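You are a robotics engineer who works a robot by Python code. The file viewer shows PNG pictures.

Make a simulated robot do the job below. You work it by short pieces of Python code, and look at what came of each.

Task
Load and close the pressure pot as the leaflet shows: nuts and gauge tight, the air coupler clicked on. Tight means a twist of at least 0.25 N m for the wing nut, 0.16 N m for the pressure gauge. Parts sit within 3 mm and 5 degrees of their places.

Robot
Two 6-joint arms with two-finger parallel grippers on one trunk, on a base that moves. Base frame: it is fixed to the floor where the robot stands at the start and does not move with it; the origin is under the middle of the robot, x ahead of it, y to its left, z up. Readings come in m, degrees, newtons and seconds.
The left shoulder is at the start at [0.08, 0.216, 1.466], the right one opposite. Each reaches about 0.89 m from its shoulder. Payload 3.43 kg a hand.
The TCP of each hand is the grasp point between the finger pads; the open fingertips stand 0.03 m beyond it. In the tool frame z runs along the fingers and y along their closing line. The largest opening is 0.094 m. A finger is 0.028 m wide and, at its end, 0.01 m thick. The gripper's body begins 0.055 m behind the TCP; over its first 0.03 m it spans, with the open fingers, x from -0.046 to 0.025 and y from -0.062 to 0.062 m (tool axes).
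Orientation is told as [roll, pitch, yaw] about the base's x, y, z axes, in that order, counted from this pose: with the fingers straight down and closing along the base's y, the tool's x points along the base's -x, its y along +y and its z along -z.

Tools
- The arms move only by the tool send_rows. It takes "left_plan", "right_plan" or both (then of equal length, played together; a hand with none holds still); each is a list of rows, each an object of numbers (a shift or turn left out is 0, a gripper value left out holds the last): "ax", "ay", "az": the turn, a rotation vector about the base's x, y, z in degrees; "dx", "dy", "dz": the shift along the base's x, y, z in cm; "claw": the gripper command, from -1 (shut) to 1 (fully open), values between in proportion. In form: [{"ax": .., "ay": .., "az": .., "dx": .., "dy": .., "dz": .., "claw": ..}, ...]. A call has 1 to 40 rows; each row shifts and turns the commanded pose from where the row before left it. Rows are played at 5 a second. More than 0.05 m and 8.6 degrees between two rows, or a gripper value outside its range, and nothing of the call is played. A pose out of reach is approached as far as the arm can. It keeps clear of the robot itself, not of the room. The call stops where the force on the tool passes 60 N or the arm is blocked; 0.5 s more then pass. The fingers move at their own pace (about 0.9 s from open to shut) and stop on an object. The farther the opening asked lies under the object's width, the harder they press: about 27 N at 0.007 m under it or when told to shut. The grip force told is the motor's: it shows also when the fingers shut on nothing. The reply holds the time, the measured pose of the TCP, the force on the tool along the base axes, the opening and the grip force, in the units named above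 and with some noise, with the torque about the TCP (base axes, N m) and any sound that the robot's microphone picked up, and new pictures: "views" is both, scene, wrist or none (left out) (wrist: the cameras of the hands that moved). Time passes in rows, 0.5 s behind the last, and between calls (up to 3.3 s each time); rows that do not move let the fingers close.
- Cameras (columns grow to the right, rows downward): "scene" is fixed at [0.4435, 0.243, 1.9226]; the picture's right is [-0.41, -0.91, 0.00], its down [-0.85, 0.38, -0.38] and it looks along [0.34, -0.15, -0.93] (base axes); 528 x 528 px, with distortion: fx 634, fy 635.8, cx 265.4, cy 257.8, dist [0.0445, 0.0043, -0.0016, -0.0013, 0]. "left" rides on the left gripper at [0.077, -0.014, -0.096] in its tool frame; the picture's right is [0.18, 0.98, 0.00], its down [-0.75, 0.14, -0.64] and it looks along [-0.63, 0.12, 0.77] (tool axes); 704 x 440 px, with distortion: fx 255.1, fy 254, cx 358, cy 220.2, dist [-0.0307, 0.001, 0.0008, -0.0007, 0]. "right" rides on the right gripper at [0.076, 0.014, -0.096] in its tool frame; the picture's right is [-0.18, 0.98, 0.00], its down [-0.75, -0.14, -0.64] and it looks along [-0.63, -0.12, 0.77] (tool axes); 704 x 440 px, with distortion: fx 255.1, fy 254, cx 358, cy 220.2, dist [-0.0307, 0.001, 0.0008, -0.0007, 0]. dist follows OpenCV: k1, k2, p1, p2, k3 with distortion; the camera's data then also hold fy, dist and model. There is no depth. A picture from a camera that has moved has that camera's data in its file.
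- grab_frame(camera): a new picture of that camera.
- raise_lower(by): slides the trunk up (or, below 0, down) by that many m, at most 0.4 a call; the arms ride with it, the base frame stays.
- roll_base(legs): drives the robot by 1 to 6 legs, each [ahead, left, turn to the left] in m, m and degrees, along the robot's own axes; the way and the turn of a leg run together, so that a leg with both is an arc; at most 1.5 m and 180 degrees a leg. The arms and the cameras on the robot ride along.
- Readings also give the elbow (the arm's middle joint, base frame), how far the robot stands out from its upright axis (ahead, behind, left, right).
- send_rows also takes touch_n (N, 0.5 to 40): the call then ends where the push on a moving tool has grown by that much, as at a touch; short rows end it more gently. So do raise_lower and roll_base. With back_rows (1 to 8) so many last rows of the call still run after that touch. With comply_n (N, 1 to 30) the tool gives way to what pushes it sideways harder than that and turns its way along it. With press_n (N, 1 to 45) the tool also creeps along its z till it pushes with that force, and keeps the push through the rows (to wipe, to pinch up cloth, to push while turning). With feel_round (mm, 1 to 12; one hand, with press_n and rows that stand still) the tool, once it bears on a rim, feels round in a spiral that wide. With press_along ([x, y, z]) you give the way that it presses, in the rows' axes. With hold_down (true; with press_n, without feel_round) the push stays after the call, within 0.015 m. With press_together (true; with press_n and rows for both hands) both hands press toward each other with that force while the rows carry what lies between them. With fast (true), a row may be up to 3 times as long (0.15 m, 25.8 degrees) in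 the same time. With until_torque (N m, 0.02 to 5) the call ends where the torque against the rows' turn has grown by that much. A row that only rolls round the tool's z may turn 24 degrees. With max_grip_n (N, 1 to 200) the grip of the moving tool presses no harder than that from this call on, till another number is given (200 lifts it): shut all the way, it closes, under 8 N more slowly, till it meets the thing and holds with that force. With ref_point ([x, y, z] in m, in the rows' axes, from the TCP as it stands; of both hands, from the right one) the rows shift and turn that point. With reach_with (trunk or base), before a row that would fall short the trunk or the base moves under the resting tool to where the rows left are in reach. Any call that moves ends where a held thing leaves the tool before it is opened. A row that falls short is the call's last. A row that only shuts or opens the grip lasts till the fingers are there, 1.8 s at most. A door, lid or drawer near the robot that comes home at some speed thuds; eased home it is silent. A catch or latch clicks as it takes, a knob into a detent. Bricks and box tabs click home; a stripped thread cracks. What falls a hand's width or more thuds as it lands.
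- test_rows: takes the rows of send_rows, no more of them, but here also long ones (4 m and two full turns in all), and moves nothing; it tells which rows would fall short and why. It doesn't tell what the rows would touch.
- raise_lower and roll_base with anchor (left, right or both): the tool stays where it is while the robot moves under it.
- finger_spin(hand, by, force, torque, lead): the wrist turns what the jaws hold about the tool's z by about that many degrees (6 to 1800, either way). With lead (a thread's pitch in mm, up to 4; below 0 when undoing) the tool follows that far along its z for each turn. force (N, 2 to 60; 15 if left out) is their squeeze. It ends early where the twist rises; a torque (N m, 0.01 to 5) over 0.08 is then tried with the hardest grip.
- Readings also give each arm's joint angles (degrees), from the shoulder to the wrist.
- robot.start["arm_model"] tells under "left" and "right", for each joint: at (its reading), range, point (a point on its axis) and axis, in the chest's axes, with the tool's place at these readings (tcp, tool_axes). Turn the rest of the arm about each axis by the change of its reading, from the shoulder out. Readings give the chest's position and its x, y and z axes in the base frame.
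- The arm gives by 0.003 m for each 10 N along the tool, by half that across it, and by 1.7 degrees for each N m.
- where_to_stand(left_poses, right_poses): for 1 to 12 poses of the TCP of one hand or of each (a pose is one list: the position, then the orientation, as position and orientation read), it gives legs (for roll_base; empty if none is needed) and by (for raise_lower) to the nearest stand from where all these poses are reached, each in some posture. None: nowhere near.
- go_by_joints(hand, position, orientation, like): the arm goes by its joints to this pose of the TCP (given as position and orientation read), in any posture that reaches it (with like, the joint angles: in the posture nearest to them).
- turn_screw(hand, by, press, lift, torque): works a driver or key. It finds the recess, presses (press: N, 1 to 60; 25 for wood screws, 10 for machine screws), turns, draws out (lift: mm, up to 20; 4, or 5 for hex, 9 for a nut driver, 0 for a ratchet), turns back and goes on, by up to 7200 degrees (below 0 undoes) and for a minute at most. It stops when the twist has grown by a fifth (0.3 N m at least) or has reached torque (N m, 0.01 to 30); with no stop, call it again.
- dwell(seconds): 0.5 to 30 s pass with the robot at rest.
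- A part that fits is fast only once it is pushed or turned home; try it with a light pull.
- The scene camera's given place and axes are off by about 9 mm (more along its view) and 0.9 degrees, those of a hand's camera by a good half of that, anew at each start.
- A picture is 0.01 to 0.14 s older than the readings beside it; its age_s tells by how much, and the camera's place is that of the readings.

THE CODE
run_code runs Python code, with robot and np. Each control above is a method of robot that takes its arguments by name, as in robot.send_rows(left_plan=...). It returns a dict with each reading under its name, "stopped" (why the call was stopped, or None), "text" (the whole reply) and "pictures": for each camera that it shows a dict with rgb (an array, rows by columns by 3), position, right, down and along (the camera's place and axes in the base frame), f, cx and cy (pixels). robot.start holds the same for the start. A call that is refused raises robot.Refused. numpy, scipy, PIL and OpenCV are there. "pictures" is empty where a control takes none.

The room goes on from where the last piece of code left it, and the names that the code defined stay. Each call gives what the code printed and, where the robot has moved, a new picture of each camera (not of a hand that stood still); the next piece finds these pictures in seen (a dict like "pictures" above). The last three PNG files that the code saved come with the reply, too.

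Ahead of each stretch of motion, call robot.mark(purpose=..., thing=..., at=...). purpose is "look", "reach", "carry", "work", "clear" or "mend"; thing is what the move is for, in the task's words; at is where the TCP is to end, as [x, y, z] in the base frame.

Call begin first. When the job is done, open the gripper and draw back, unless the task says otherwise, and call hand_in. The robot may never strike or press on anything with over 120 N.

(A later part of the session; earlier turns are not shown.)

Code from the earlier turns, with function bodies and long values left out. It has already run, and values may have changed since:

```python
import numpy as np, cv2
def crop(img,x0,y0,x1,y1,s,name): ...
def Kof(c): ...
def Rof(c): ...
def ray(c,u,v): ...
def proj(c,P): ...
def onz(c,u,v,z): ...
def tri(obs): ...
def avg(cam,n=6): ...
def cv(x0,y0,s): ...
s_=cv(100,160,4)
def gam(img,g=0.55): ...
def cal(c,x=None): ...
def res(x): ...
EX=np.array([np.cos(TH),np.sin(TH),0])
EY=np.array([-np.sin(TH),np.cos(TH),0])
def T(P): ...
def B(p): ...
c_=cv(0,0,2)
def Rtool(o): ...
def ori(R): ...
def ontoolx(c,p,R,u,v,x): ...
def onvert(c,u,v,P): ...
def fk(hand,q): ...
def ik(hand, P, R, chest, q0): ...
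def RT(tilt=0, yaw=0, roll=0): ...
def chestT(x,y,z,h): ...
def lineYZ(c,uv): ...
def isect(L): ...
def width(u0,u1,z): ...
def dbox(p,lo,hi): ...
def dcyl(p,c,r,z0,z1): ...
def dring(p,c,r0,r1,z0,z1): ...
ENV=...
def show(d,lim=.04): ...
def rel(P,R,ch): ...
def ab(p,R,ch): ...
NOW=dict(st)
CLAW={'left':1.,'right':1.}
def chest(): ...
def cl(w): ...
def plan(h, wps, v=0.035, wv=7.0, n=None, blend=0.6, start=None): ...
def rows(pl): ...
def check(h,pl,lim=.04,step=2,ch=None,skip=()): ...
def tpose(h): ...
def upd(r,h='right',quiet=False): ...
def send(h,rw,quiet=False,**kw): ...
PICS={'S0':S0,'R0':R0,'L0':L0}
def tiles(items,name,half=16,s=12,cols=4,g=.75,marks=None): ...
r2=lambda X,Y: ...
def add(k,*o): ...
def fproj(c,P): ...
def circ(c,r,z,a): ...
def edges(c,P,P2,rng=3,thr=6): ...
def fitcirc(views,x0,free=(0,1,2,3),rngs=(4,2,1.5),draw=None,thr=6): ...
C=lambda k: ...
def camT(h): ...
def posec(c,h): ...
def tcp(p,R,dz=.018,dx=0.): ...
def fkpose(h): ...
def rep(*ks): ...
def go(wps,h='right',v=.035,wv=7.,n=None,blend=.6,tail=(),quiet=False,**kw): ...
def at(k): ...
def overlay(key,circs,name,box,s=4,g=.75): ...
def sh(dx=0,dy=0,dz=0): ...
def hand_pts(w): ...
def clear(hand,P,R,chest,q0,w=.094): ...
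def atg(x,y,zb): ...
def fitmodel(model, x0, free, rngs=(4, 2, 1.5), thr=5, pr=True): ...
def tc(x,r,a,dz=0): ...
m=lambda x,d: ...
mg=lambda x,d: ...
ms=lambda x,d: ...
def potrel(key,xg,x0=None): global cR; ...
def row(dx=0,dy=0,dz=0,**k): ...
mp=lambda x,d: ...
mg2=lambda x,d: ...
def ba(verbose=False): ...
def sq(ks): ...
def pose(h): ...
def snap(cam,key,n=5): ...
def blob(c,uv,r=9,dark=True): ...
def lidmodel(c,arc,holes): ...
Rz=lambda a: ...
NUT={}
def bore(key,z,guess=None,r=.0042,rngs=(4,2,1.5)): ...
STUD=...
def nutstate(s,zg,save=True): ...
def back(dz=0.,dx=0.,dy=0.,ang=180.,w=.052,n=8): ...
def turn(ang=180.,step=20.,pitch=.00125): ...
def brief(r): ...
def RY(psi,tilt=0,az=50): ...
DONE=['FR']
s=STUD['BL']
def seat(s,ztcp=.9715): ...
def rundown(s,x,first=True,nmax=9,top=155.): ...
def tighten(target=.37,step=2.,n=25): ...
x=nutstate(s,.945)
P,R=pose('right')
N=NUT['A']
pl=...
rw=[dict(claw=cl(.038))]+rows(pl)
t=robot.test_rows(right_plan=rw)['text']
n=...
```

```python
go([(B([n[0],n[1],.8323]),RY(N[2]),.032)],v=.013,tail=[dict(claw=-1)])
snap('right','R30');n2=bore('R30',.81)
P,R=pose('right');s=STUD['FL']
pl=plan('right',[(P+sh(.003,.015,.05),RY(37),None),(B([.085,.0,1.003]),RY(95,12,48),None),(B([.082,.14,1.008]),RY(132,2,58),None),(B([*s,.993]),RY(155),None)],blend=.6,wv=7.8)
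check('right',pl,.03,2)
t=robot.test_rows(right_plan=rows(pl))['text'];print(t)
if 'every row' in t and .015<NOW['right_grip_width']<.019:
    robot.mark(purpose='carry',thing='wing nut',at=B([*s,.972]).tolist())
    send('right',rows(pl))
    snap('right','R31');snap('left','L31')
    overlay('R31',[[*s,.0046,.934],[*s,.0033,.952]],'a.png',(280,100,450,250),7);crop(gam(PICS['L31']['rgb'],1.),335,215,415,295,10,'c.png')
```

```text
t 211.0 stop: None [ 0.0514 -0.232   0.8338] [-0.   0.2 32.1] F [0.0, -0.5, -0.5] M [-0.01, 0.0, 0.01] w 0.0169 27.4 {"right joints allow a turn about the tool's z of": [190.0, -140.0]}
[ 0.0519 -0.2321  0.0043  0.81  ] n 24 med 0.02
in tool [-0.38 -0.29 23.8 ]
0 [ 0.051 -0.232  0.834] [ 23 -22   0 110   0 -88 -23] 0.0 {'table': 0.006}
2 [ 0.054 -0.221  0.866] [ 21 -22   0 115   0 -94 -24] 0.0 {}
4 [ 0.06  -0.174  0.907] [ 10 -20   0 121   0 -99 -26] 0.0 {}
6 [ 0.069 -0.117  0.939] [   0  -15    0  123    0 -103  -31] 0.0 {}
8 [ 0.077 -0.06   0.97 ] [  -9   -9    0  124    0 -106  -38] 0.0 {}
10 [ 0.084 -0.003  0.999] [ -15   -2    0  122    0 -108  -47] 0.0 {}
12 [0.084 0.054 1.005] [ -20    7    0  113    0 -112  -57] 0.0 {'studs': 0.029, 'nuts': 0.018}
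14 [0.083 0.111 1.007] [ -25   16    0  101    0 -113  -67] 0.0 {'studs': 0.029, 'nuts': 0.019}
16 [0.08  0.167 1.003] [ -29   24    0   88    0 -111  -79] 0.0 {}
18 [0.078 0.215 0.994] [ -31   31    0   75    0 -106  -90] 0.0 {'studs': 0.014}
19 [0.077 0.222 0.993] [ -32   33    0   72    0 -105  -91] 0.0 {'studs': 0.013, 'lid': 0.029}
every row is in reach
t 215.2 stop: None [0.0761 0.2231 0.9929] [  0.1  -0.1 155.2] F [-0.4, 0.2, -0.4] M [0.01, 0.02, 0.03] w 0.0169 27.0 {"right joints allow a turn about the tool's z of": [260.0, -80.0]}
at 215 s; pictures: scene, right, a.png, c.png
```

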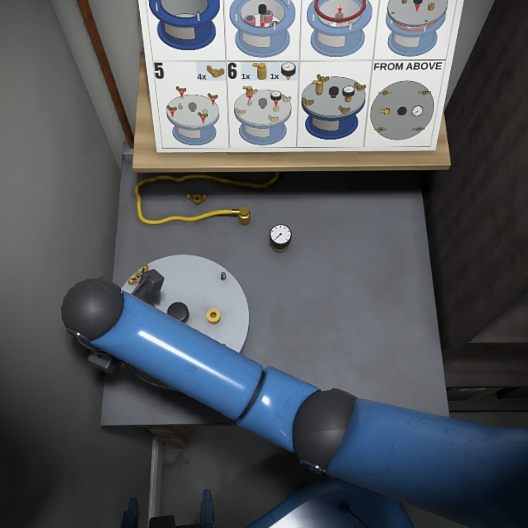

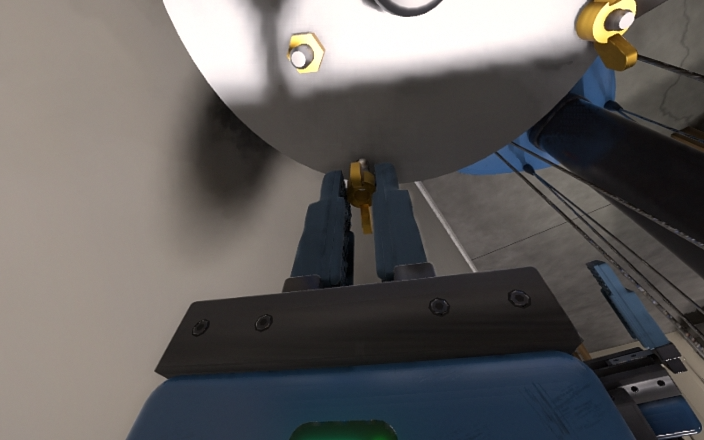

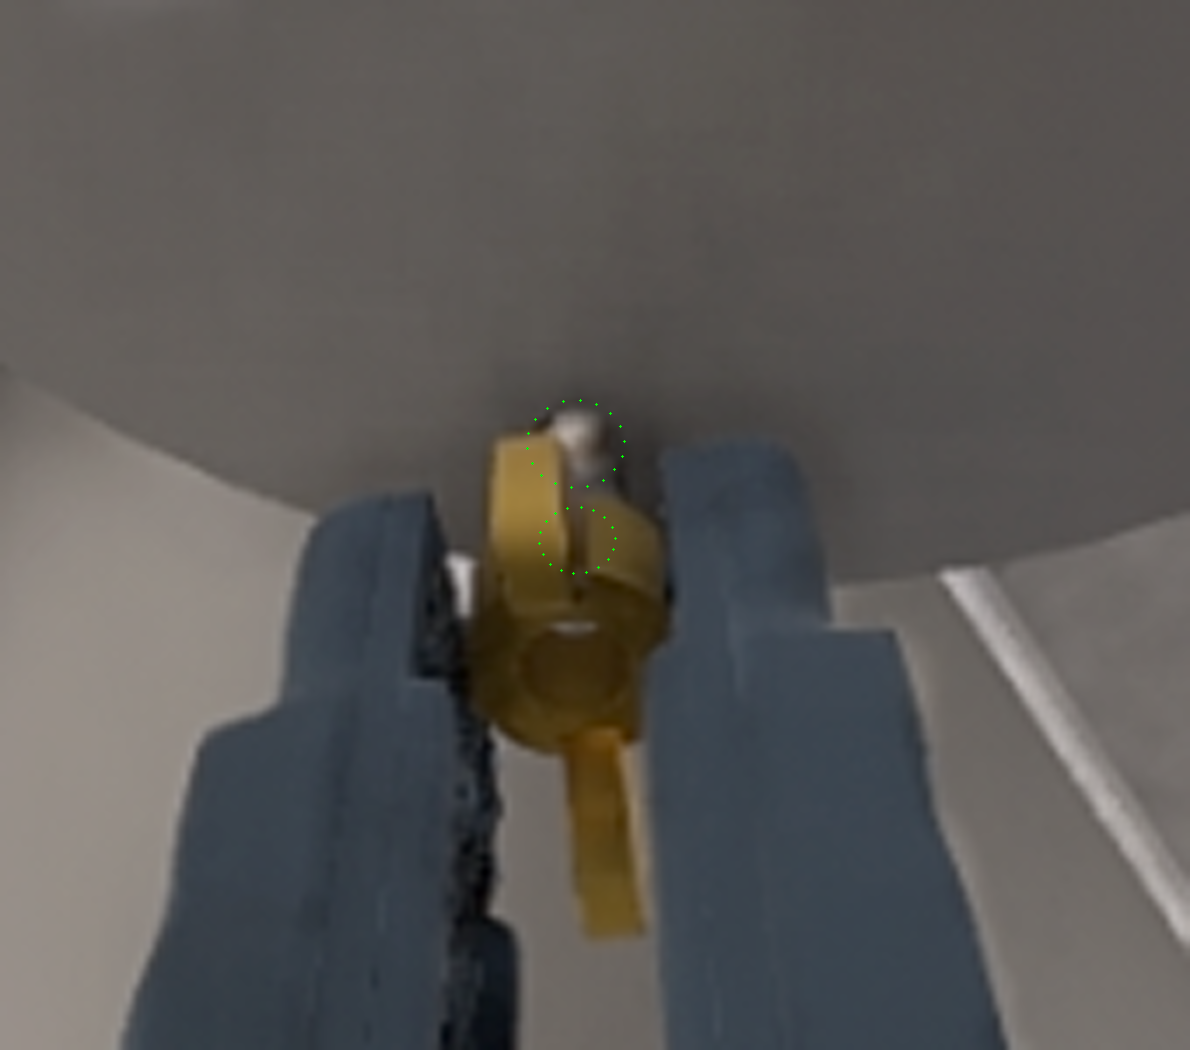

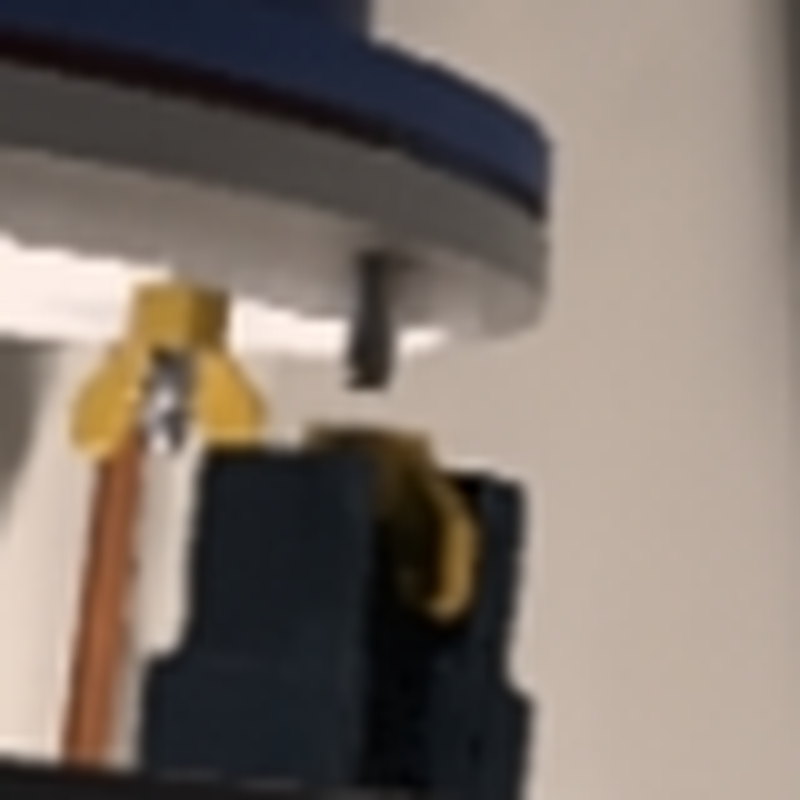

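```python
x=seat(s,.9735)
```

```text
t 216.5 [0.078  0.222  0.9873] [ -0.   -0.2 155.1] F [-1.1, -0.1, 0.2] M [0.01, 0.06, 0.0] w 0.0169 27.6 | stopped in row 4 (right hand): the force on the tool changed by as much as was asked; the commanded pose now lies on the row's line, as far along as the tool got []
t 219.3 [0.0767 0.2225 0.9736] [ -0.2  -0.2 -25. ] F [-2.9, 0.5, 1.2] M [0.03, 0.14, 0.05] w 0.0169 26.7 | None []
R122 stud-tcp mm [-0.5 -0.2] hub top 0.9501 tcp z 0.9736
at 219 s; pictures: scene, right, a.png
```

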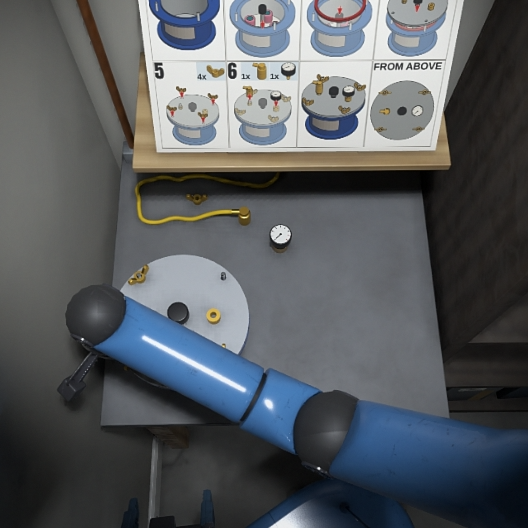

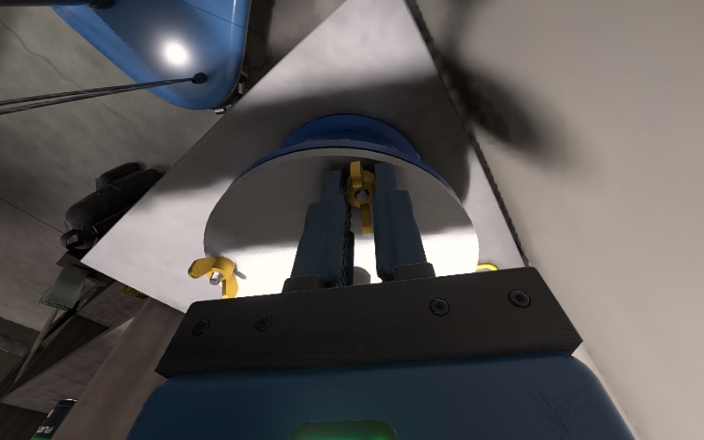

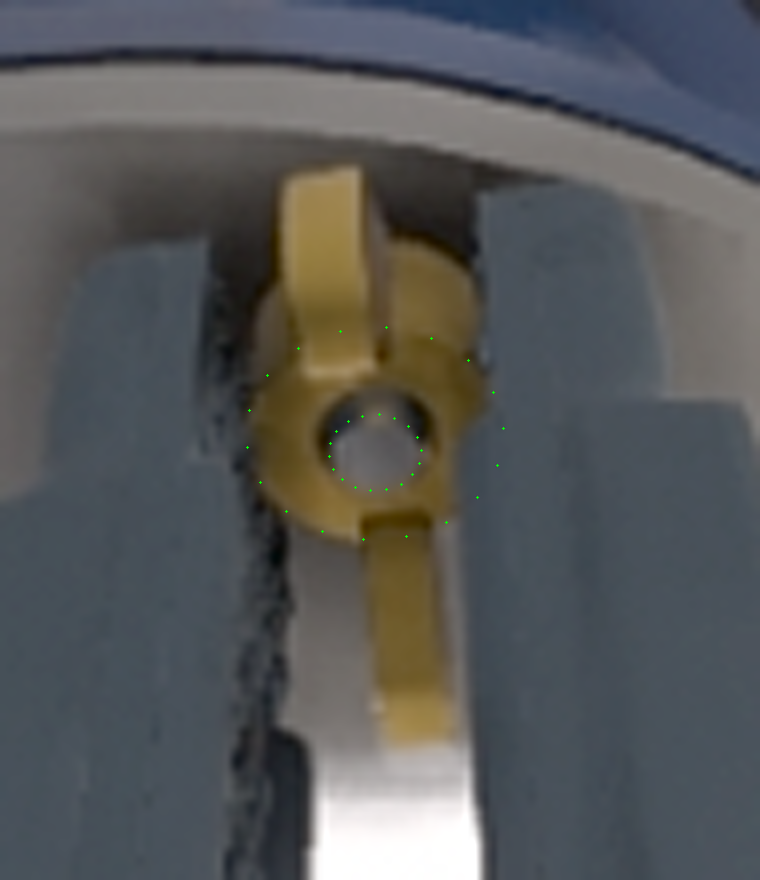

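```python
x=rundown(s,x,nmax=10)
if NOW['stopped'] and 'torque' in NOW['stopped'] and x[2]<.9462 and tpose('right')[1][2]>15:
    r=tighten();x=nutstate(s,.945)
snap('left','L32');crop(gam(PICS['L32']['rgb'],.7),335,215,415,295,10,'c.png')
```

```text
t 224.9 [0.0749 0.2222 0.9712] [ -0.1   0.  -24.9] F [-5.4, 4.3, 0.5] M [0.06, 0.15, 0.05] w 0.0169 27.2 | None []
R123 stud-tcp mm [ 1.1 -0.7] hub top 0.9496 tcp z 0.9712
t 231.7 [0.0761 0.2224 0.9708] [ -0.2  -0.2 -25. ] F [-1.8, 0.1, -0.1] M [-0.01, -0.02, 0.02] w 0.0169 26.9 | None []
R124 stud-tcp mm [ 1.  -0.8] hub top 0.9477 tcp z 0.9708
t 237.4 [0.0765 0.2223 0.97  ] [  0.2  -0.3 -25.1] F [-1.0, -0.1, 0.9] M [0.0, -0.03, 0.02] w 0.0169 27.7 | None []
R125 stud-tcp mm [ 0.5 -0.7] hub top 0.9477 tcp z 0.97
t 243.8 [0.0755 0.223  0.9689] [  0.1  -0.3 -25. ] F [-3.6, 0.9, 0.0] M [0.03, -0.04, 0.03] w 0.0169 27.4 | None []
R126 stud-tcp mm [ 0.1 -0.6] hub top 0.9471 tcp z 0.9689
t 249.7 [0.0766 0.2219 0.9691] [  0.1  -0.3 -25. ] F [2.9, -2.2, 0.8] M [0.02, 0.0, 0.08] w 0.0169 27.3 | None []
R127 stud-tcp mm [-0.1 -0.5] hub top 0.9467 tcp z 0.9691
t 255.8 [0.0758 0.2222 0.9679] [ -0.   -0.4 -24.9] F [-0.3, -0.8, 0.1] M [0.02, 0.02, 0.04] w 0.0169 27.1 | None []
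R128 stud-tcp mm [ 0.6 -0.7] hub top 0.9461 tcp z 0.9679
t 261.7 [0.0774 0.222  0.9665] [  0.2  -0.2 -24.9] F [-0.8, -0.8, -0.3] M [0.02, -0.02, 0.05] w 0.0169 27.3 | None []
R129 stud-tcp mm [ 0.  -0.5] hub top 0.9453 tcp z 0.9665
t 267.9 [0.0765 0.2223 0.9665] [  0.   -0.  -24.8] F [-0.9, -0.6, 0.9] M [-0.02, -0.01, 0.06] w 0.0169 27.1 | None []
R130 stud-tcp mm [ 0.4 -0.7] hub top 0.9446 tcp z 0.9665
t 272.4 [0.0766 0.2223 0.9657] [  0.   -0.3 127.1] F [0.4, 0.5, 0.8] M [-0.04, 0.08, -0.15] w 0.0167 26.8 | stopped in row 14 (right hand): the torque grew by the amount asked; the commanded pose is now the measured one []
R131 stud-tcp mm [0.3 1.3] hub top 0.9439 tcp z 0.9657
t 274.1 [0.0772 0.2225 0.9659] [  0.   -0.2 113.6] F [-0.7, -0.2, 0.0] M [-0.11, 0.06, -0.12] w 0.0161 27.2 | stopped in row 7 (right hand): the torque grew by the amount asked; the commanded pose is now the measured one []
t 275.1 [0.0766 0.222  0.9657] [ -0.   -0.3 112.2] F [-1.3, -1.2, 0.3] M [0.05, 0.07, 0.11] w 0.0162 27.2 | stopped in row 3 (right hand): the torque grew by the amount asked; the commanded pose is now the measured one []
 1.4388]
chest axes: [[0.9865, 0.1636, 0.0], [-0.1636, 0.9865, -0.0001], [0.0, 0.0, 1.0]]
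stopped in row 3 (right hand): the torque grew by the amount asked; the commanded pose is now the measured one
R132 stud-tcp mm [0.1 0.7] hub top 0.945 tcp z 0.9657
at 275 s; pictures: scene, right, a.png, c.png
```

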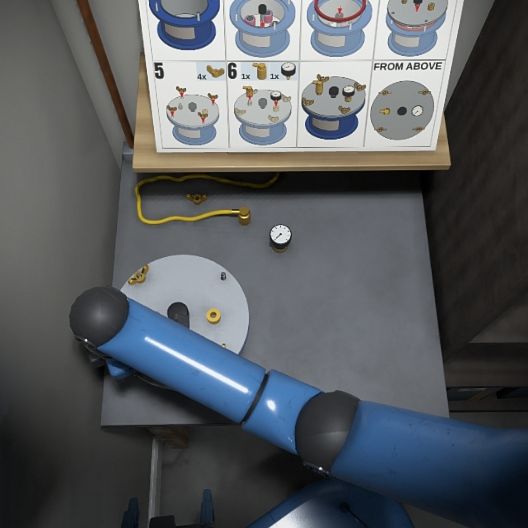

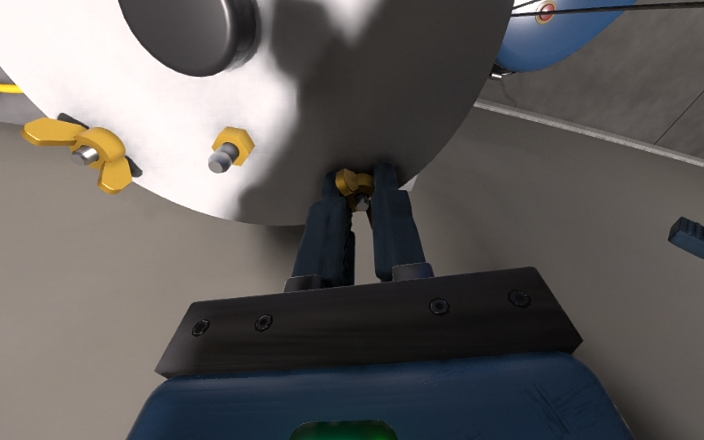

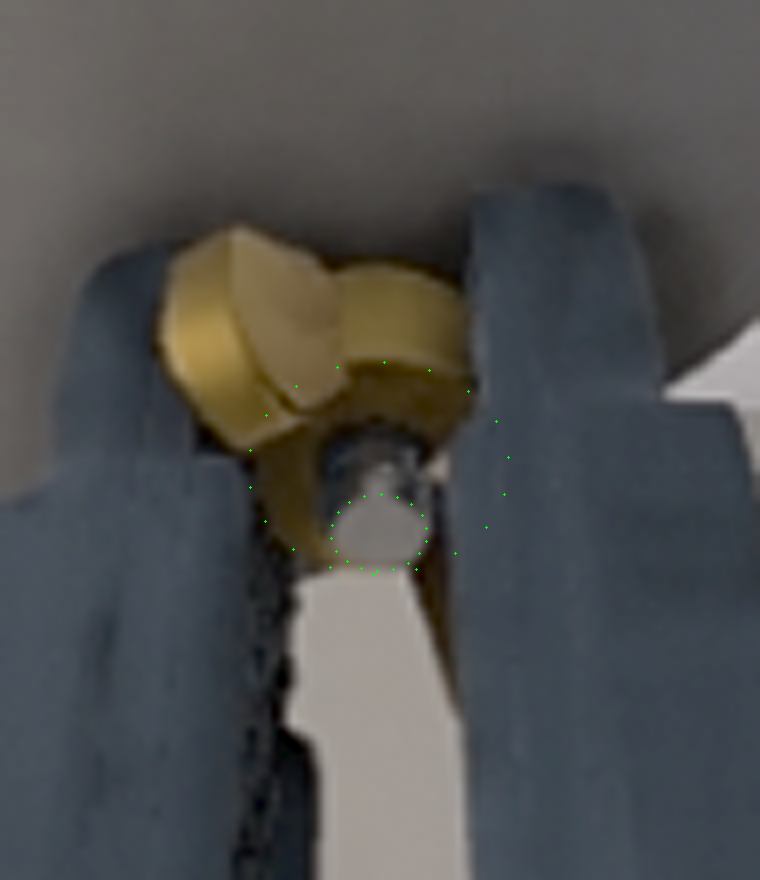

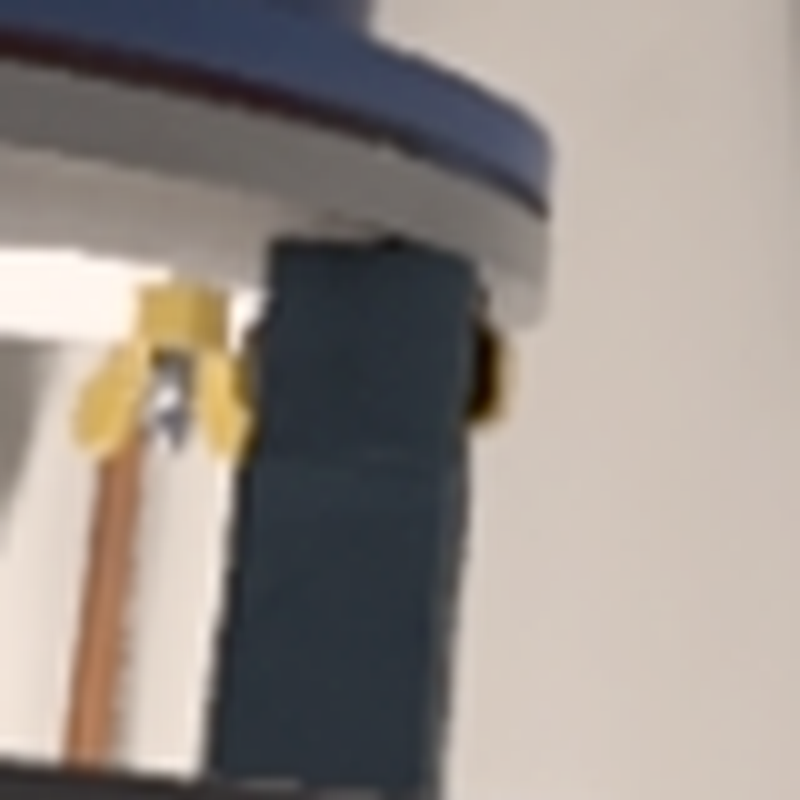

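```python
Mz=NOW['right_wrist_torque'][2]
for i in range(3):
    r=send('right',[dict(az=-1.5)]*3,quiet=True,until_torque=float(max(.47-Mz,.15)));brief(r);Mz=r['right_wrist_torque'][2]
    if r['stopped'] or Mz>.3: break
```

```text
t 275.9 [0.0759 0.2223 0.9657] [  0.1  -0.3 111.7] F [0.4, -0.6, 0.5] M [0.02, 0.03, 0.01] w 0.0162 27.0 | stopped in row 3 (right hand): the torque grew by the amount asked; the commanded pose is now the measured one []
at 276 s; pictures: scene
```

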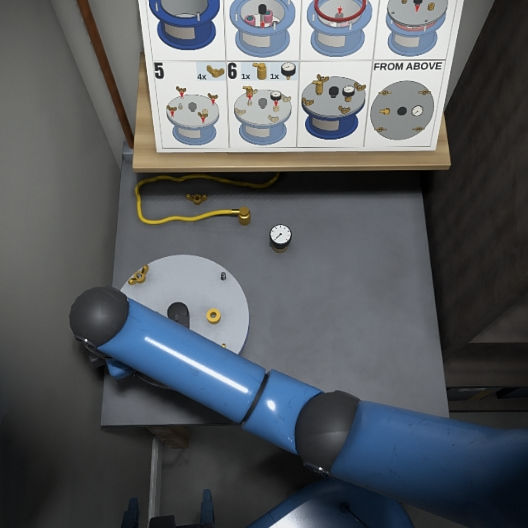

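```python
r=send('right',[dict(az=-.8)]*2,quiet=True);brief(r)
r=upd(robot.dwell(seconds=.5),quiet=True);brief(r)
```

```text
t 276.6 [0.0765 0.2229 0.9661] [ -0.   -0.3 110.9] F [-0.3, -1.2, 0.9] M [-0.06, 0.01, 0.41] w 0.0162 26.7 | None []
t 277.1 [0.0764 0.2232 0.9664] [ -0.   -0.3 110.8] F [0.4, -0.1, 0.1] M [-0.15, -0.14, 0.32] w 0.0162 26.7 | None []
at 277 s; pictures: scene
```

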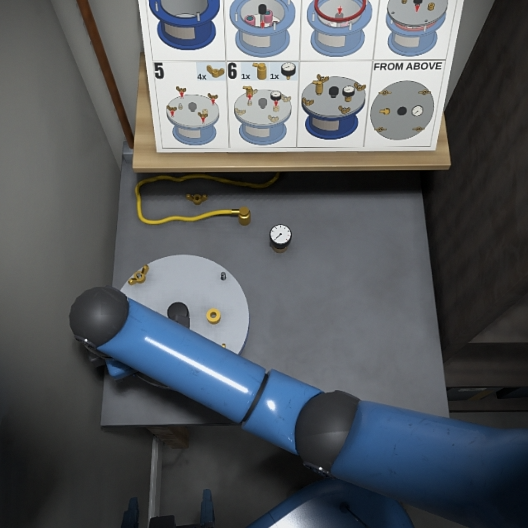

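```python
DONE.append('FL')
q=cv(100,0,3)
gc,e=tri([(C('S0'),*s_(723,297)),(C('R18'),*q(97,607)),(C('R17'),*q(177,547)),(C('R7'),*c_(1186,379))]);print('gauge pin',T(gc).round(4),e)
cc,e=tri([(C('S0'),*s_(576,204)),(C('R18'),*q(293,741))]);print('coupler top',T(cc).round(4),e)
dd,e=tri([(C('S0'),*s_(388,153)),(C('R18'),*q(493,818))]);print('nutD',T(dd).round(4),e)
crop(gam(PICS['R7']['rgb']),490,50,704,280,5,'a.png');crop(gam(PICS['R10']['rgb']),490,25,704,280,5,'b.png');crop(gam(PICS['R18']['rgb']),100,150,280,300,7,'c.png')
```

```text
gauge pin [ 0.3334 -0.0169  0.852 ] [array([ 0.1, -0. ]), array([-1.1, -0.2]), array([0.8, 0.8]), array([ 1. , -1.9])]
coupler top [0.3899 0.0523 0.8359] [array([0.1, 0. ]), array([0.1, 0.1])]
nutD [0.4318 0.1469 0.8093] [array([-0.2, -0. ]), array([-0.2, -0.1])]
at 277 s; pictures: a.png, b.png, c.png
```

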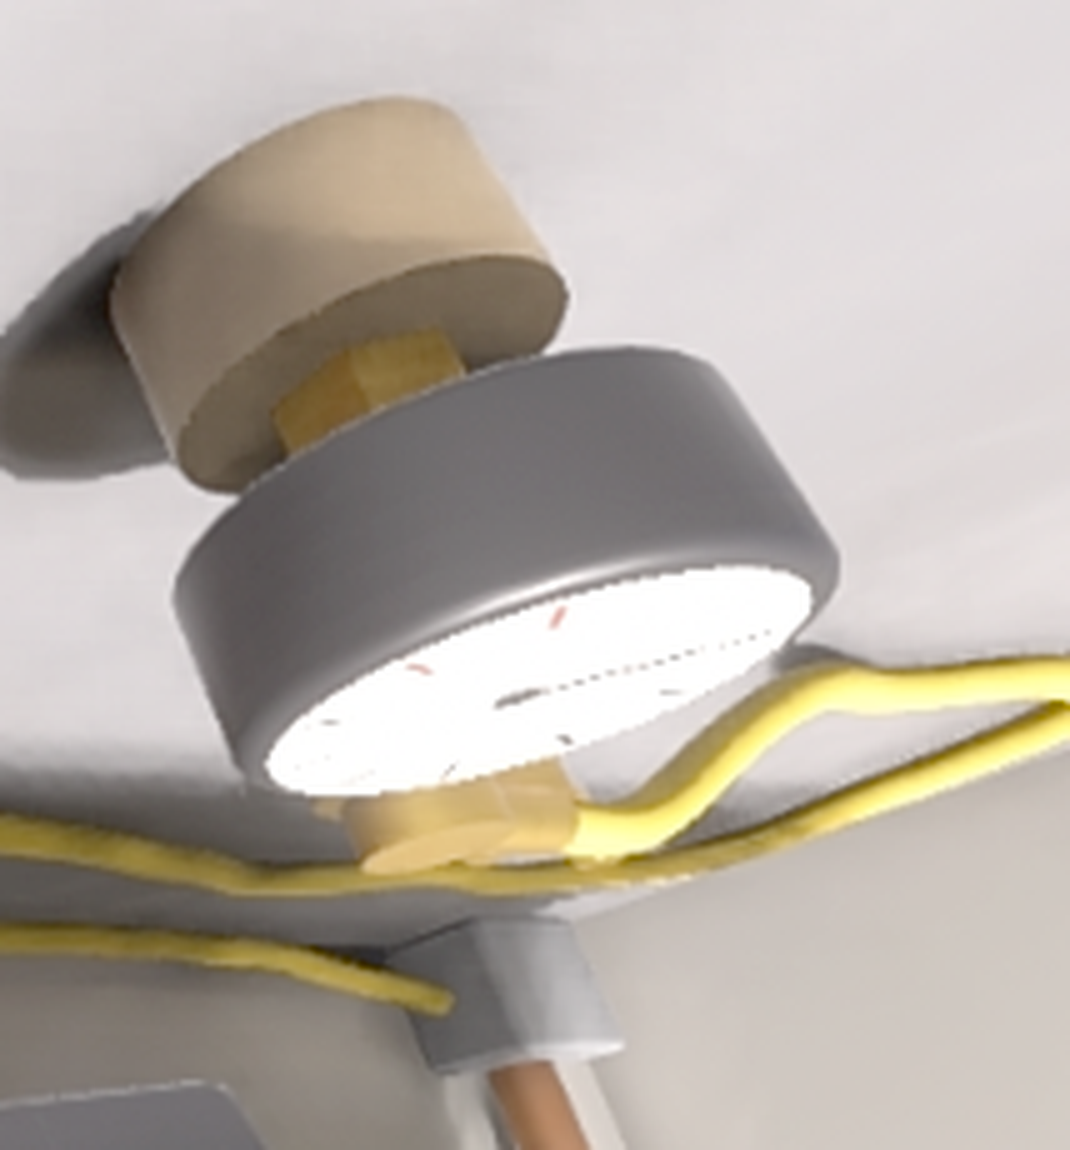

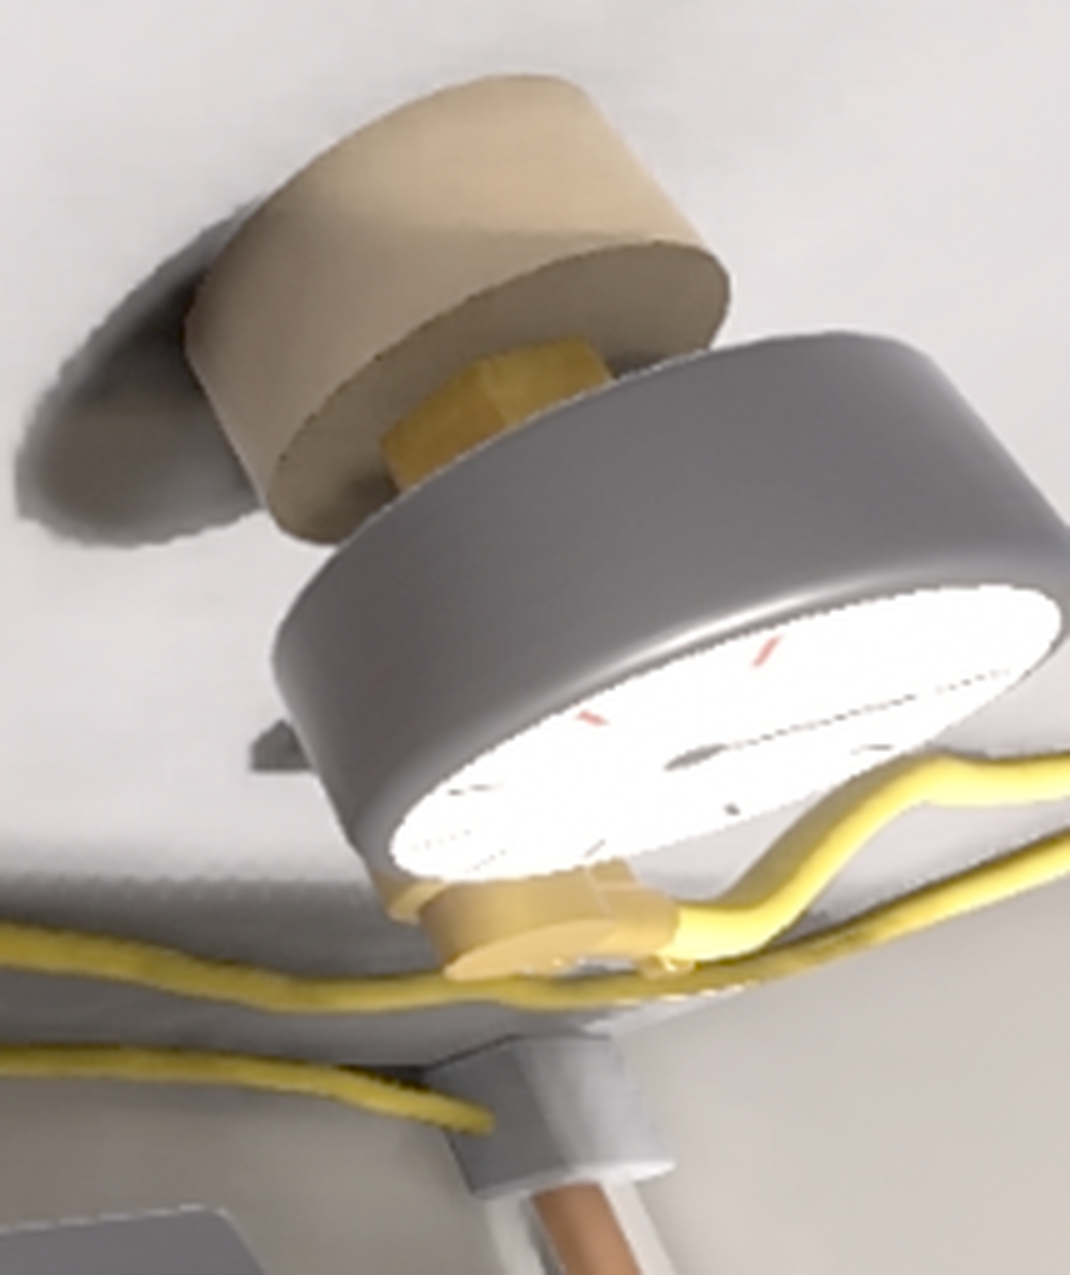

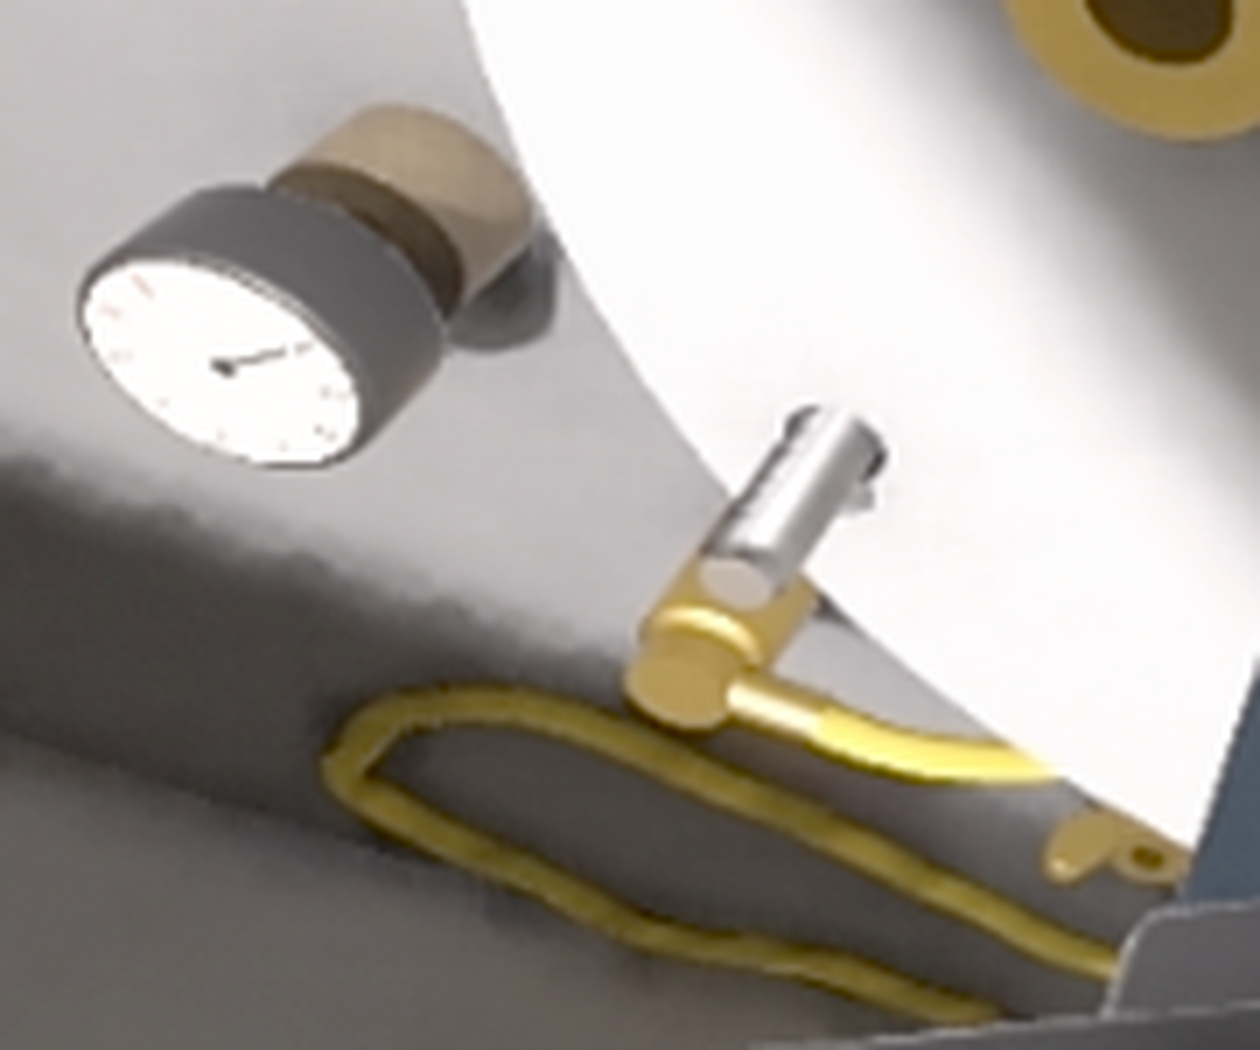

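```python
ENV['table']=lambda p:dbox(p,[0,-.307,.76],[.55,.3,.799]);ENV['gauge']=lambda p:dcyl(p,[.3334,-.0169],.022,.8,.853)
ENV['coupler']=lambda p:np.minimum(dcyl(p,[.39,.0523],.012,.8,.837),dbox(p,[.383,.05,.8],[.395,.1,.836]))
ND=np.array([.4316,.1466])
def ev(nm,P,R,z,w=.036,lim=.035):
    ch=chest();ch[2]=z;q,e,d,j=clear('right',P,R,ch,[-5,35,0,60,0,-70,0],w);print(nm,z,q.round().astype(int),round(e,1),{k:v for k,v in show(d,lim).items() if k!='table'},T(j[3]).round(2),T(j[5]).round(3))
for yaw,th in((70,25),(70,32),(60,25),(60,32),(0,30)):
    R=RT(th,yaw);P=tcp([*(ND-.004*np.array([np.cos(np.radians(yaw)),np.sin(np.radians(yaw))])),.8005],R,.03,.014)
    for z in(1.28,1.24,1.2): ev((yaw,th),P,R,z)
    ev('BR',P+sh(*(STUD['BR']-ND),.165),R,1.24)
for z in(1.24,1.3,1.36,1.4):
    ev('BRv',B([*STUD['BR'],.973]),RY(155),z);ev('bossv',B([.147,.099,1.0]),RY(155),z)
for th in(0,12,18,24):
    for z in(1.4,):
        R=RT(th,15);ev(('gauge',th),tcp([.3334,-.0169,.842],R,.02),R,z,.06);ev('  lifted',tcp([.3334,-.0169,.86],R,.02),R,z,.042)
for yaw,th in((90,25),(60,25),(30,28),(0,28)):
    for z in(1.4,1.34,1.28): R=RT(th,yaw);ev(('coup',yaw,th),tcp([.39,.0523,.815],R,.018),R,z,.04)
```

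```text
(70, 25) 1.28 [  2  62   0  12  19 -55 -48] 15.1 {'shelf': 0.003, 'leaf': 0.029, 'gauge': 0.033, 'coupler': 0.032} [ 0.13 -0.09  1.14] [0.385 0.054 1.023]
(70, 25) 1.24 [  2  65   0  12  18 -59 -47] 2.8 {'shelf': 0.007, 'leaf': 0.032, 'gauge': 0.033, 'coupler': 0.032} [ 0.14 -0.09  1.12] [0.398 0.06  1.02 ]
(70, 25) 1.2 [  2  60   0  31  17 -72 -42] 0.0 {'shelf': 0.027, 'gauge': 0.033, 'coupler': 0.032} [ 0.13 -0.1   1.05] [0.401 0.061 1.019]
BR 1.24 [  -5   29    0  112   16 -115  -23] 27.2 {'studs': 0.024, 'lid': 0.034} [ 0.   -0.14  0.94] [ 0.185 -0.002  1.163]
(70, 32) 1.28 [  4  61   0  12  27 -51 -54] 3.2 {'shelf': 0.015, 'gauge': 0.015, 'coupler': 0.021} [ 0.13 -0.1   1.14] [0.388 0.036 1.008]
(70, 32) 1.24 [  4  54   0  33  23 -64 -47] 0.0 {'gauge': 0.015, 'coupler': 0.021} [ 0.11 -0.11  1.06] [0.392 0.037 1.007]
(70, 32) 1.2 [  4  53   0  43  22 -72 -44] 0.0 {'gauge': 0.015, 'coupler': 0.021} [ 0.11 -0.12  1.01] [0.392 0.037 1.007]
BR 1.24 [  -3   27    0  117   20 -115  -22] 3.5 {'studs': 0.024, 'lid': 0.034} [-0.   -0.15  0.93] [ 0.176 -0.026  1.169]
(60, 25) 1.28 [  1  62   0  12  15 -52 -35] 7.9 {'shelf': 0.006, 'leaf': 0.033, 'gauge': 0.034} [ 0.13 -0.09  1.14] [0.379 0.064 1.021]
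(60, 25) 1.24 [  1  58   0  27  13 -64 -32] 0.0 {'shelf': 0.021, 'gauge': 0.034} [ 0.12 -0.09  1.08] [0.386 0.068 1.019]
(60, 25) 1.2 [  1  56   0  38  12 -73 -30] 0.0 {'shelf': 0.028, 'gauge': 0.034} [ 0.11 -0.1   1.03] [0.386 0.068 1.019]
BR 1.24 [  -7   28    0  114   10 -115  -14] 23.5 {'studs': 0.024, 'lid': 0.034} [-0.   -0.14  0.94] [0.171 0.005 1.166]
(60, 32) 1.28 [  2  52   0  29  19 -55 -37] 0.0 {'shelf': 0.031, 'gauge': 0.016, 'coupler': 0.026} [ 0.11 -0.11  1.09] [0.373 0.046 1.007]
(60, 32) 1.24 [  2  50   0  42  17 -64 -34] 0.0 {'gauge': 0.016, 'coupler': 0.026} [ 0.1  -0.11  1.03] [0.373 0.046 1.007]
(60, 32) 1.2 [  2  50   0  50  16 -71 -31] 0.0 {'gauge': 0.016, 'coupler': 0.026} [ 0.1  -0.11  0.99] [0.373 0.046 1.007]
BR 1.24 [  -6   26    0  119   13 -115  -14] 0.0 {'studs': 0.024, 'lid': 0.034} [-0.01 -0.15  0.93] [ 0.158 -0.017  1.172]
(0, 30) 1.28 [ -8  61   0  12 -24 -52  51] 5.6 {'shelf': 0.034, 'pot': 0.019, 'lid': 0.017, 'coupler': 0.018} [ 0.09 -0.05  1.14] [0.318 0.142 1.012]
(0, 30) 1.24 [ -8  56   0  30 -21 -64  46] 0.0 {'pot': 0.019, 'studs': 0.033, 'lid': 0.017, 'coupler': 0.018} [ 0.08 -0.06  1.07] [0.322 0.147 1.011]
(0, 30) 1.2 [ -8  54   0  41 -20 -72  42] 0.0 {'pot': 0.019, 'studs': 0.015, 'lid': 0.017, 'coupler': 0.018} [ 0.08 -0.06  1.02] [0.322 0.147 1.011]
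BR 1.24 [ -20   29    0  111  -27 -115   35] 20.5 {'studs': 0.024, 'lid': 0.034} [-0.04 -0.1   0.94] [0.106 0.083 1.16 ]
BRv 1.24 [ -10   37    0   87    0 -115 -112] 87.9 {'shelf': 0.019, 'pot': 0.026, 'studs': 0.015, 'lid': 0.009} [ 0.02 -0.1   0.97] [0.229 0.096 1.121]
bossv 1.24 [ -17   30    0  100    0 -115 -105] 123.7 {'lid': 0.008, 'nuts': 0.029} [-0.02 -0.1   0.94] [0.149 0.101 1.121]
BRv 1.3 [ -10   33    0   87    0 -115 -112] 49.8 {'shelf': 0.019, 'pot': 0.026, 'studs': 0.015, 'lid': 0.009} [ 0.01 -0.11  1.02] [0.222 0.089 1.145]
bossv 1.3 [ -17   27    0   98    0 -115 -105] 85.1 {'lid': 0.008, 'nuts': 0.029} [-0.04 -0.12  0.99] [0.147 0.099 1.146]
BRv 1.36 [ -10   30    0   86    0 -115 -112] 9.7 {'shelf': 0.019, 'pot': 0.026, 'studs': 0.015, 'lid': 0.009} [-0.01 -0.12  1.07] [0.217 0.085 1.171]
bossv 1.36 [ -17   24    0   96    0 -115 -105] 44.9 {'lid': 0.008, 'nuts': 0.029} [-0.04 -0.12  1.05] [0.146 0.098 1.173]
BRv 1.4 [ -10   28    0   83    0 -111 -112] 0.0 {'shelf': 0.019, 'pot': 0.026, 'studs': 0.015, 'lid': 0.009} [-0.01 -0.13  1.1 ] [0.216 0.084 1.178]
bossv 1.4 [ -17   23    0   94    0 -115 -105] 17.1 {'lid': 0.008, 'nuts': 0.029} [-0.05 -0.13  1.08] [0.147 0.099 1.193]
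('gauge', 0) 1.4 [  6  35   0  51   0 -86  12] 0.0 {'shelf': -0.02, 'leaf': 0.007, 'gauge': 0.009} [ 0.05 -0.16  1.13] [ 0.333 -0.017  1.067]
  lifted 1.4 [  6  35   0  55   0 -90  12] 0.0 {'shelf': -0.037, 'leaf': -0.004, 'gauge': 0.0} [ 0.05 -0.16  1.12] [ 0.333 -0.017  1.085]
('gauge', 12) 1.4 [  5  26   0  66  -3 -80  13] 0.0 {'shelf': 0.012, 'gauge': 0.008} [ 0.01 -0.18  1.09] [ 0.288 -0.029  1.062]
  lifted 1.4 [  5  25   0  70  -3 -83  13] 0.0 {'shelf': 0.008, 'gauge': -0.0} [ 0.   -0.18  1.09] [ 0.288 -0.029  1.08 ]
('gauge', 18) 1.4 [  4  22   0  71  -4 -75  14] 0.0 {'shelf': 0.035, 'gauge': 0.008} [-0.02 -0.19  1.08] [ 0.266 -0.035  1.056]
  lifted 1.4 [  4  21   0  75  -4 -79  13] 0.0 {'shelf': 0.03, 'gauge': -0.001} [-0.02 -0.19  1.08] [ 0.266 -0.035  1.074]
('gauge', 24) 1.4 [  3  18   0  75  -6 -70  15] 0.0 {'gauge': 0.008} [-0.03 -0.19  1.07] [ 0.245 -0.041  1.048]
  lifted 1.4 [  3  18   0  79  -6 -73  14] 0.0 {'gauge': -0.001} [-0.04 -0.19  1.07] [ 0.245 -0.041  1.066]
('coup', 90, 25) 1.4 [ 10  51   0  12  28 -55 -82] 21.5 {'shelf': -0.006, 'leaf': 0.024, 'gauge': 0.017, 'coupler': 0.008} [ 0.12 -0.15  1.2 ] [ 0.368 -0.048  1.027]
('coup', 90, 25) 1.34 [ 10  48   0  28  25 -69 -76] 0.0 {'shelf': 0.011, 'gauge': 0.017, 'coupler': 0.008} [ 0.11 -0.15  1.13] [ 0.39  -0.042  1.017]
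('coup', 90, 25) 1.28 [ 10  44   0  48  23 -83 -69] 0.0 {'shelf': 0.03, 'gauge': 0.017, 'coupler': 0.008} [ 0.09 -0.16  1.04] [ 0.39  -0.042  1.017]
('coup', 60, 25) 1.4 [  7  42   0  30  18 -52 -44] 0.0 {'shelf': 0.021, 'gauge': 0.017, 'coupler': 0.004} [ 0.08 -0.15  1.15] [ 0.343 -0.029  1.017]
('coup', 60, 25) 1.34 [  7  36   0  52  15 -67 -38] 0.0 {'shelf': 0.029, 'gauge': 0.017, 'coupler': 0.004} [ 0.06 -0.16  1.07] [ 0.343 -0.029  1.017]
('coup', 60, 25) 1.28 [  7  35   0  64  14 -78 -35] 0.0 {'shelf': 0.03, 'gauge': 0.017, 'coupler': 0.004} [ 0.05 -0.16  1.  ] [ 0.343 -0.029  1.017]
('coup', 30, 28) 1.4 [  2  33   0  44   0 -49   0] 0.0 {'gauge': 0.016, 'coupler': -0.01} [ 0.04 -0.15  1.12] [ 0.299 -0.     1.012]
('coup', 30, 28) 1.34 [  2  30   0  60   0 -63   0] 0.0 {'gauge': 0.016, 'coupler': -0.01} [ 0.02 -0.16  1.05] [ 0.299 -0.     1.012]
('coup', 30, 28) 1.28 [  2  30   0  71   0 -73   0] 0.0 {'gauge': 0.016, 'coupler': -0.01} [ 0.02 -0.16  0.99] [ 0.299 -0.     1.012]
('coup', 0, 28) 1.4 [ -3  39   0  34 -20 -51  45] 0.0 {'pot': 0.007, 'studs': 0.021, 'lid': 0.005, 'gauge': 0.015, 'coupler': -0.008} [ 0.05 -0.12  1.14] [0.285 0.052 1.012]
('coup', 0, 28) 1.34 [ -3  34   0  54 -17 -66  39] 0.0 {'pot': 0.007, 'studs': 0.021, 'lid': 0.005, 'gauge': 0.015, 'coupler': -0.008} [ 0.03 -0.13  1.06] [0.285 0.052 1.012]
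('coup', 0, 28) 1.28 [ -3  33   0  66 -16 -76  36] 0.0 {'pot': 0.007, 'studs': 0.021, 'lid': 0.005, 'gauge': 0.015, 'coupler': -0.008} [ 0.02 -0.13  1.  ] [0.285 0.052 1.012]
at 277 s; pictures: none, as the robot has not moved
```

```python
RD=RT(32,60);u60=np.array([.5,.866])
def tipD(x,y,z): return tcp([x,y,z],RD,.03,.014)
P,R=pose('right');CLAW['right']=cl(.038)
W0=tipD(.275,.005,1.04)
pl=plan('right',[(P+sh(0,-.002,.045),R,None),(W0,RD,None)],blend=.5)
check('right',pl,.035,2)
ch=chest();ch[2]-=.185
for z in(.05,.1,.15): c2=chest();c2[2]-=z;print(show(clear('right',W0-[0,0,z],RD,c2,[0,10,0,100,0,-80,0],.038)[2]))
pl2=plan('right',[(tipD(.33,.085,.842),RD,None),(tipD(.375,.13,.828),RD,None),(tipD(*(ND-.02*u60),.826),RD,None)],start=(W0-[0,0,.185],RD),v=.022)
check('right',pl2,.035,1,ch=ch)
print(robot.test_rows(right_plan=rows(pl))['text'],T(pose('left')[0]),NOW['trunk travel left (down, up)'])
```

```text
0 [0.076 0.223 0.966] [ -32   32    0   68    0 -100  -47] 0.0 {'pot': 0.02, 'studs': 0.015, 'lid': 0.003, 'nuts': -0.003}
2 [0.078 0.22  0.999] [ -31   32    0   74    0 -106  -47] 0.0 {'studs': 0.026, 'lid': 0.034, 'nuts': 0.011}
4 [0.115 0.178 1.023] [ -25   27    0   87    3 -108  -43] 0.0 {'lid': 0.025}
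6 [0.16  0.128 1.038] [ -16   21    0   97    7 -106  -39] 0.0 {}
8 [0.205 0.077 1.052] [  -6   18    0  104   11 -103  -35] 0.0 {}
10 [0.25  0.027 1.066] [  3  16   0 107  16 -99 -31] 0.0 {}
12 [0.273 0.002 1.073] [  8  16   0 108  18 -97 -29] 0.0 {'shelf': 0.024}
{'shelf': 0.022}
{'shelf': 0.035}
{}
0 [0.273 0.002 0.888] [  8  16   0 108  18 -97 -29] 0.0 {'gauge': 0.013}
1 [0.276 0.006 0.887] [  7  16   0 107  18 -96 -29] 0.0 {'gauge': 0.012}
2 [0.285 0.019 0.885] [  6  18   0 104  17 -95 -29] 0.0 {'gauge': 0.012}
3 [0.297 0.036 0.882] [  5  20   0 100  17 -93 -28] 0.0 {'lid': 0.034, 'gauge': 0.02}
4 [0.308 0.053 0.88 ] [  4  23   0  95  16 -90 -28] 0.0 {'lid': 0.031, 'gauge': 0.029}
5 [0.32  0.07  0.877] [  3  26   0  91  16 -88 -27] 0.0 {'pot': 0.034, 'lid': 0.031, 'coupler': 0.032}
6 [0.333 0.086 0.873] [  2  28   0  85  15 -85 -27] 0.0 {'shelf': 0.028, 'pot': 0.034, 'lid': 0.034, 'coupler': 0.022}
7 [0.347 0.101 0.869] [  1  31   0  80  15 -83 -27] 0.0 {'shelf': 0.02, 'coupler': 0.008}
8 [0.362 0.115 0.864] [  1  35   0  73  15 -79 -28] 0.0 {'table': 0.034, 'shelf': 0.015, 'coupler': 0.003}
9 [0.379 0.124 0.861] [  1  38   0  66  15 -76 -29] 0.0 {'table': 0.031, 'shelf': 0.012, 'gauge': 0.034, 'coupler': 0.011}
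10 [0.399 0.126 0.86 ] [  2  42   0  60  16 -73 -30] 0.0 {'table': 0.029, 'shelf': 0.013, 'leaf': 0.033, 'gauge': 0.029, 'coupler': 0.023}
11 [0.414 0.126 0.859] [  3  45   0  54  17 -71 -32] 0.0 {'table': 0.029, 'shelf': 0.014, 'leaf': 0.032, 'gauge': 0.028, 'coupler': 0.031}
12 [0.42  0.126 0.859] [  3  46   0  52  17 -70 -33] 0.0 {'table': 0.028, 'shelf': 0.014, 'leaf': 0.032, 'gauge': 0.028, 'coupler': 0.031}
every row is in reach [-0.14997544  0.15238457  0.96371047] [-0.769, 0.071]
at 277 s; pictures: scene
```

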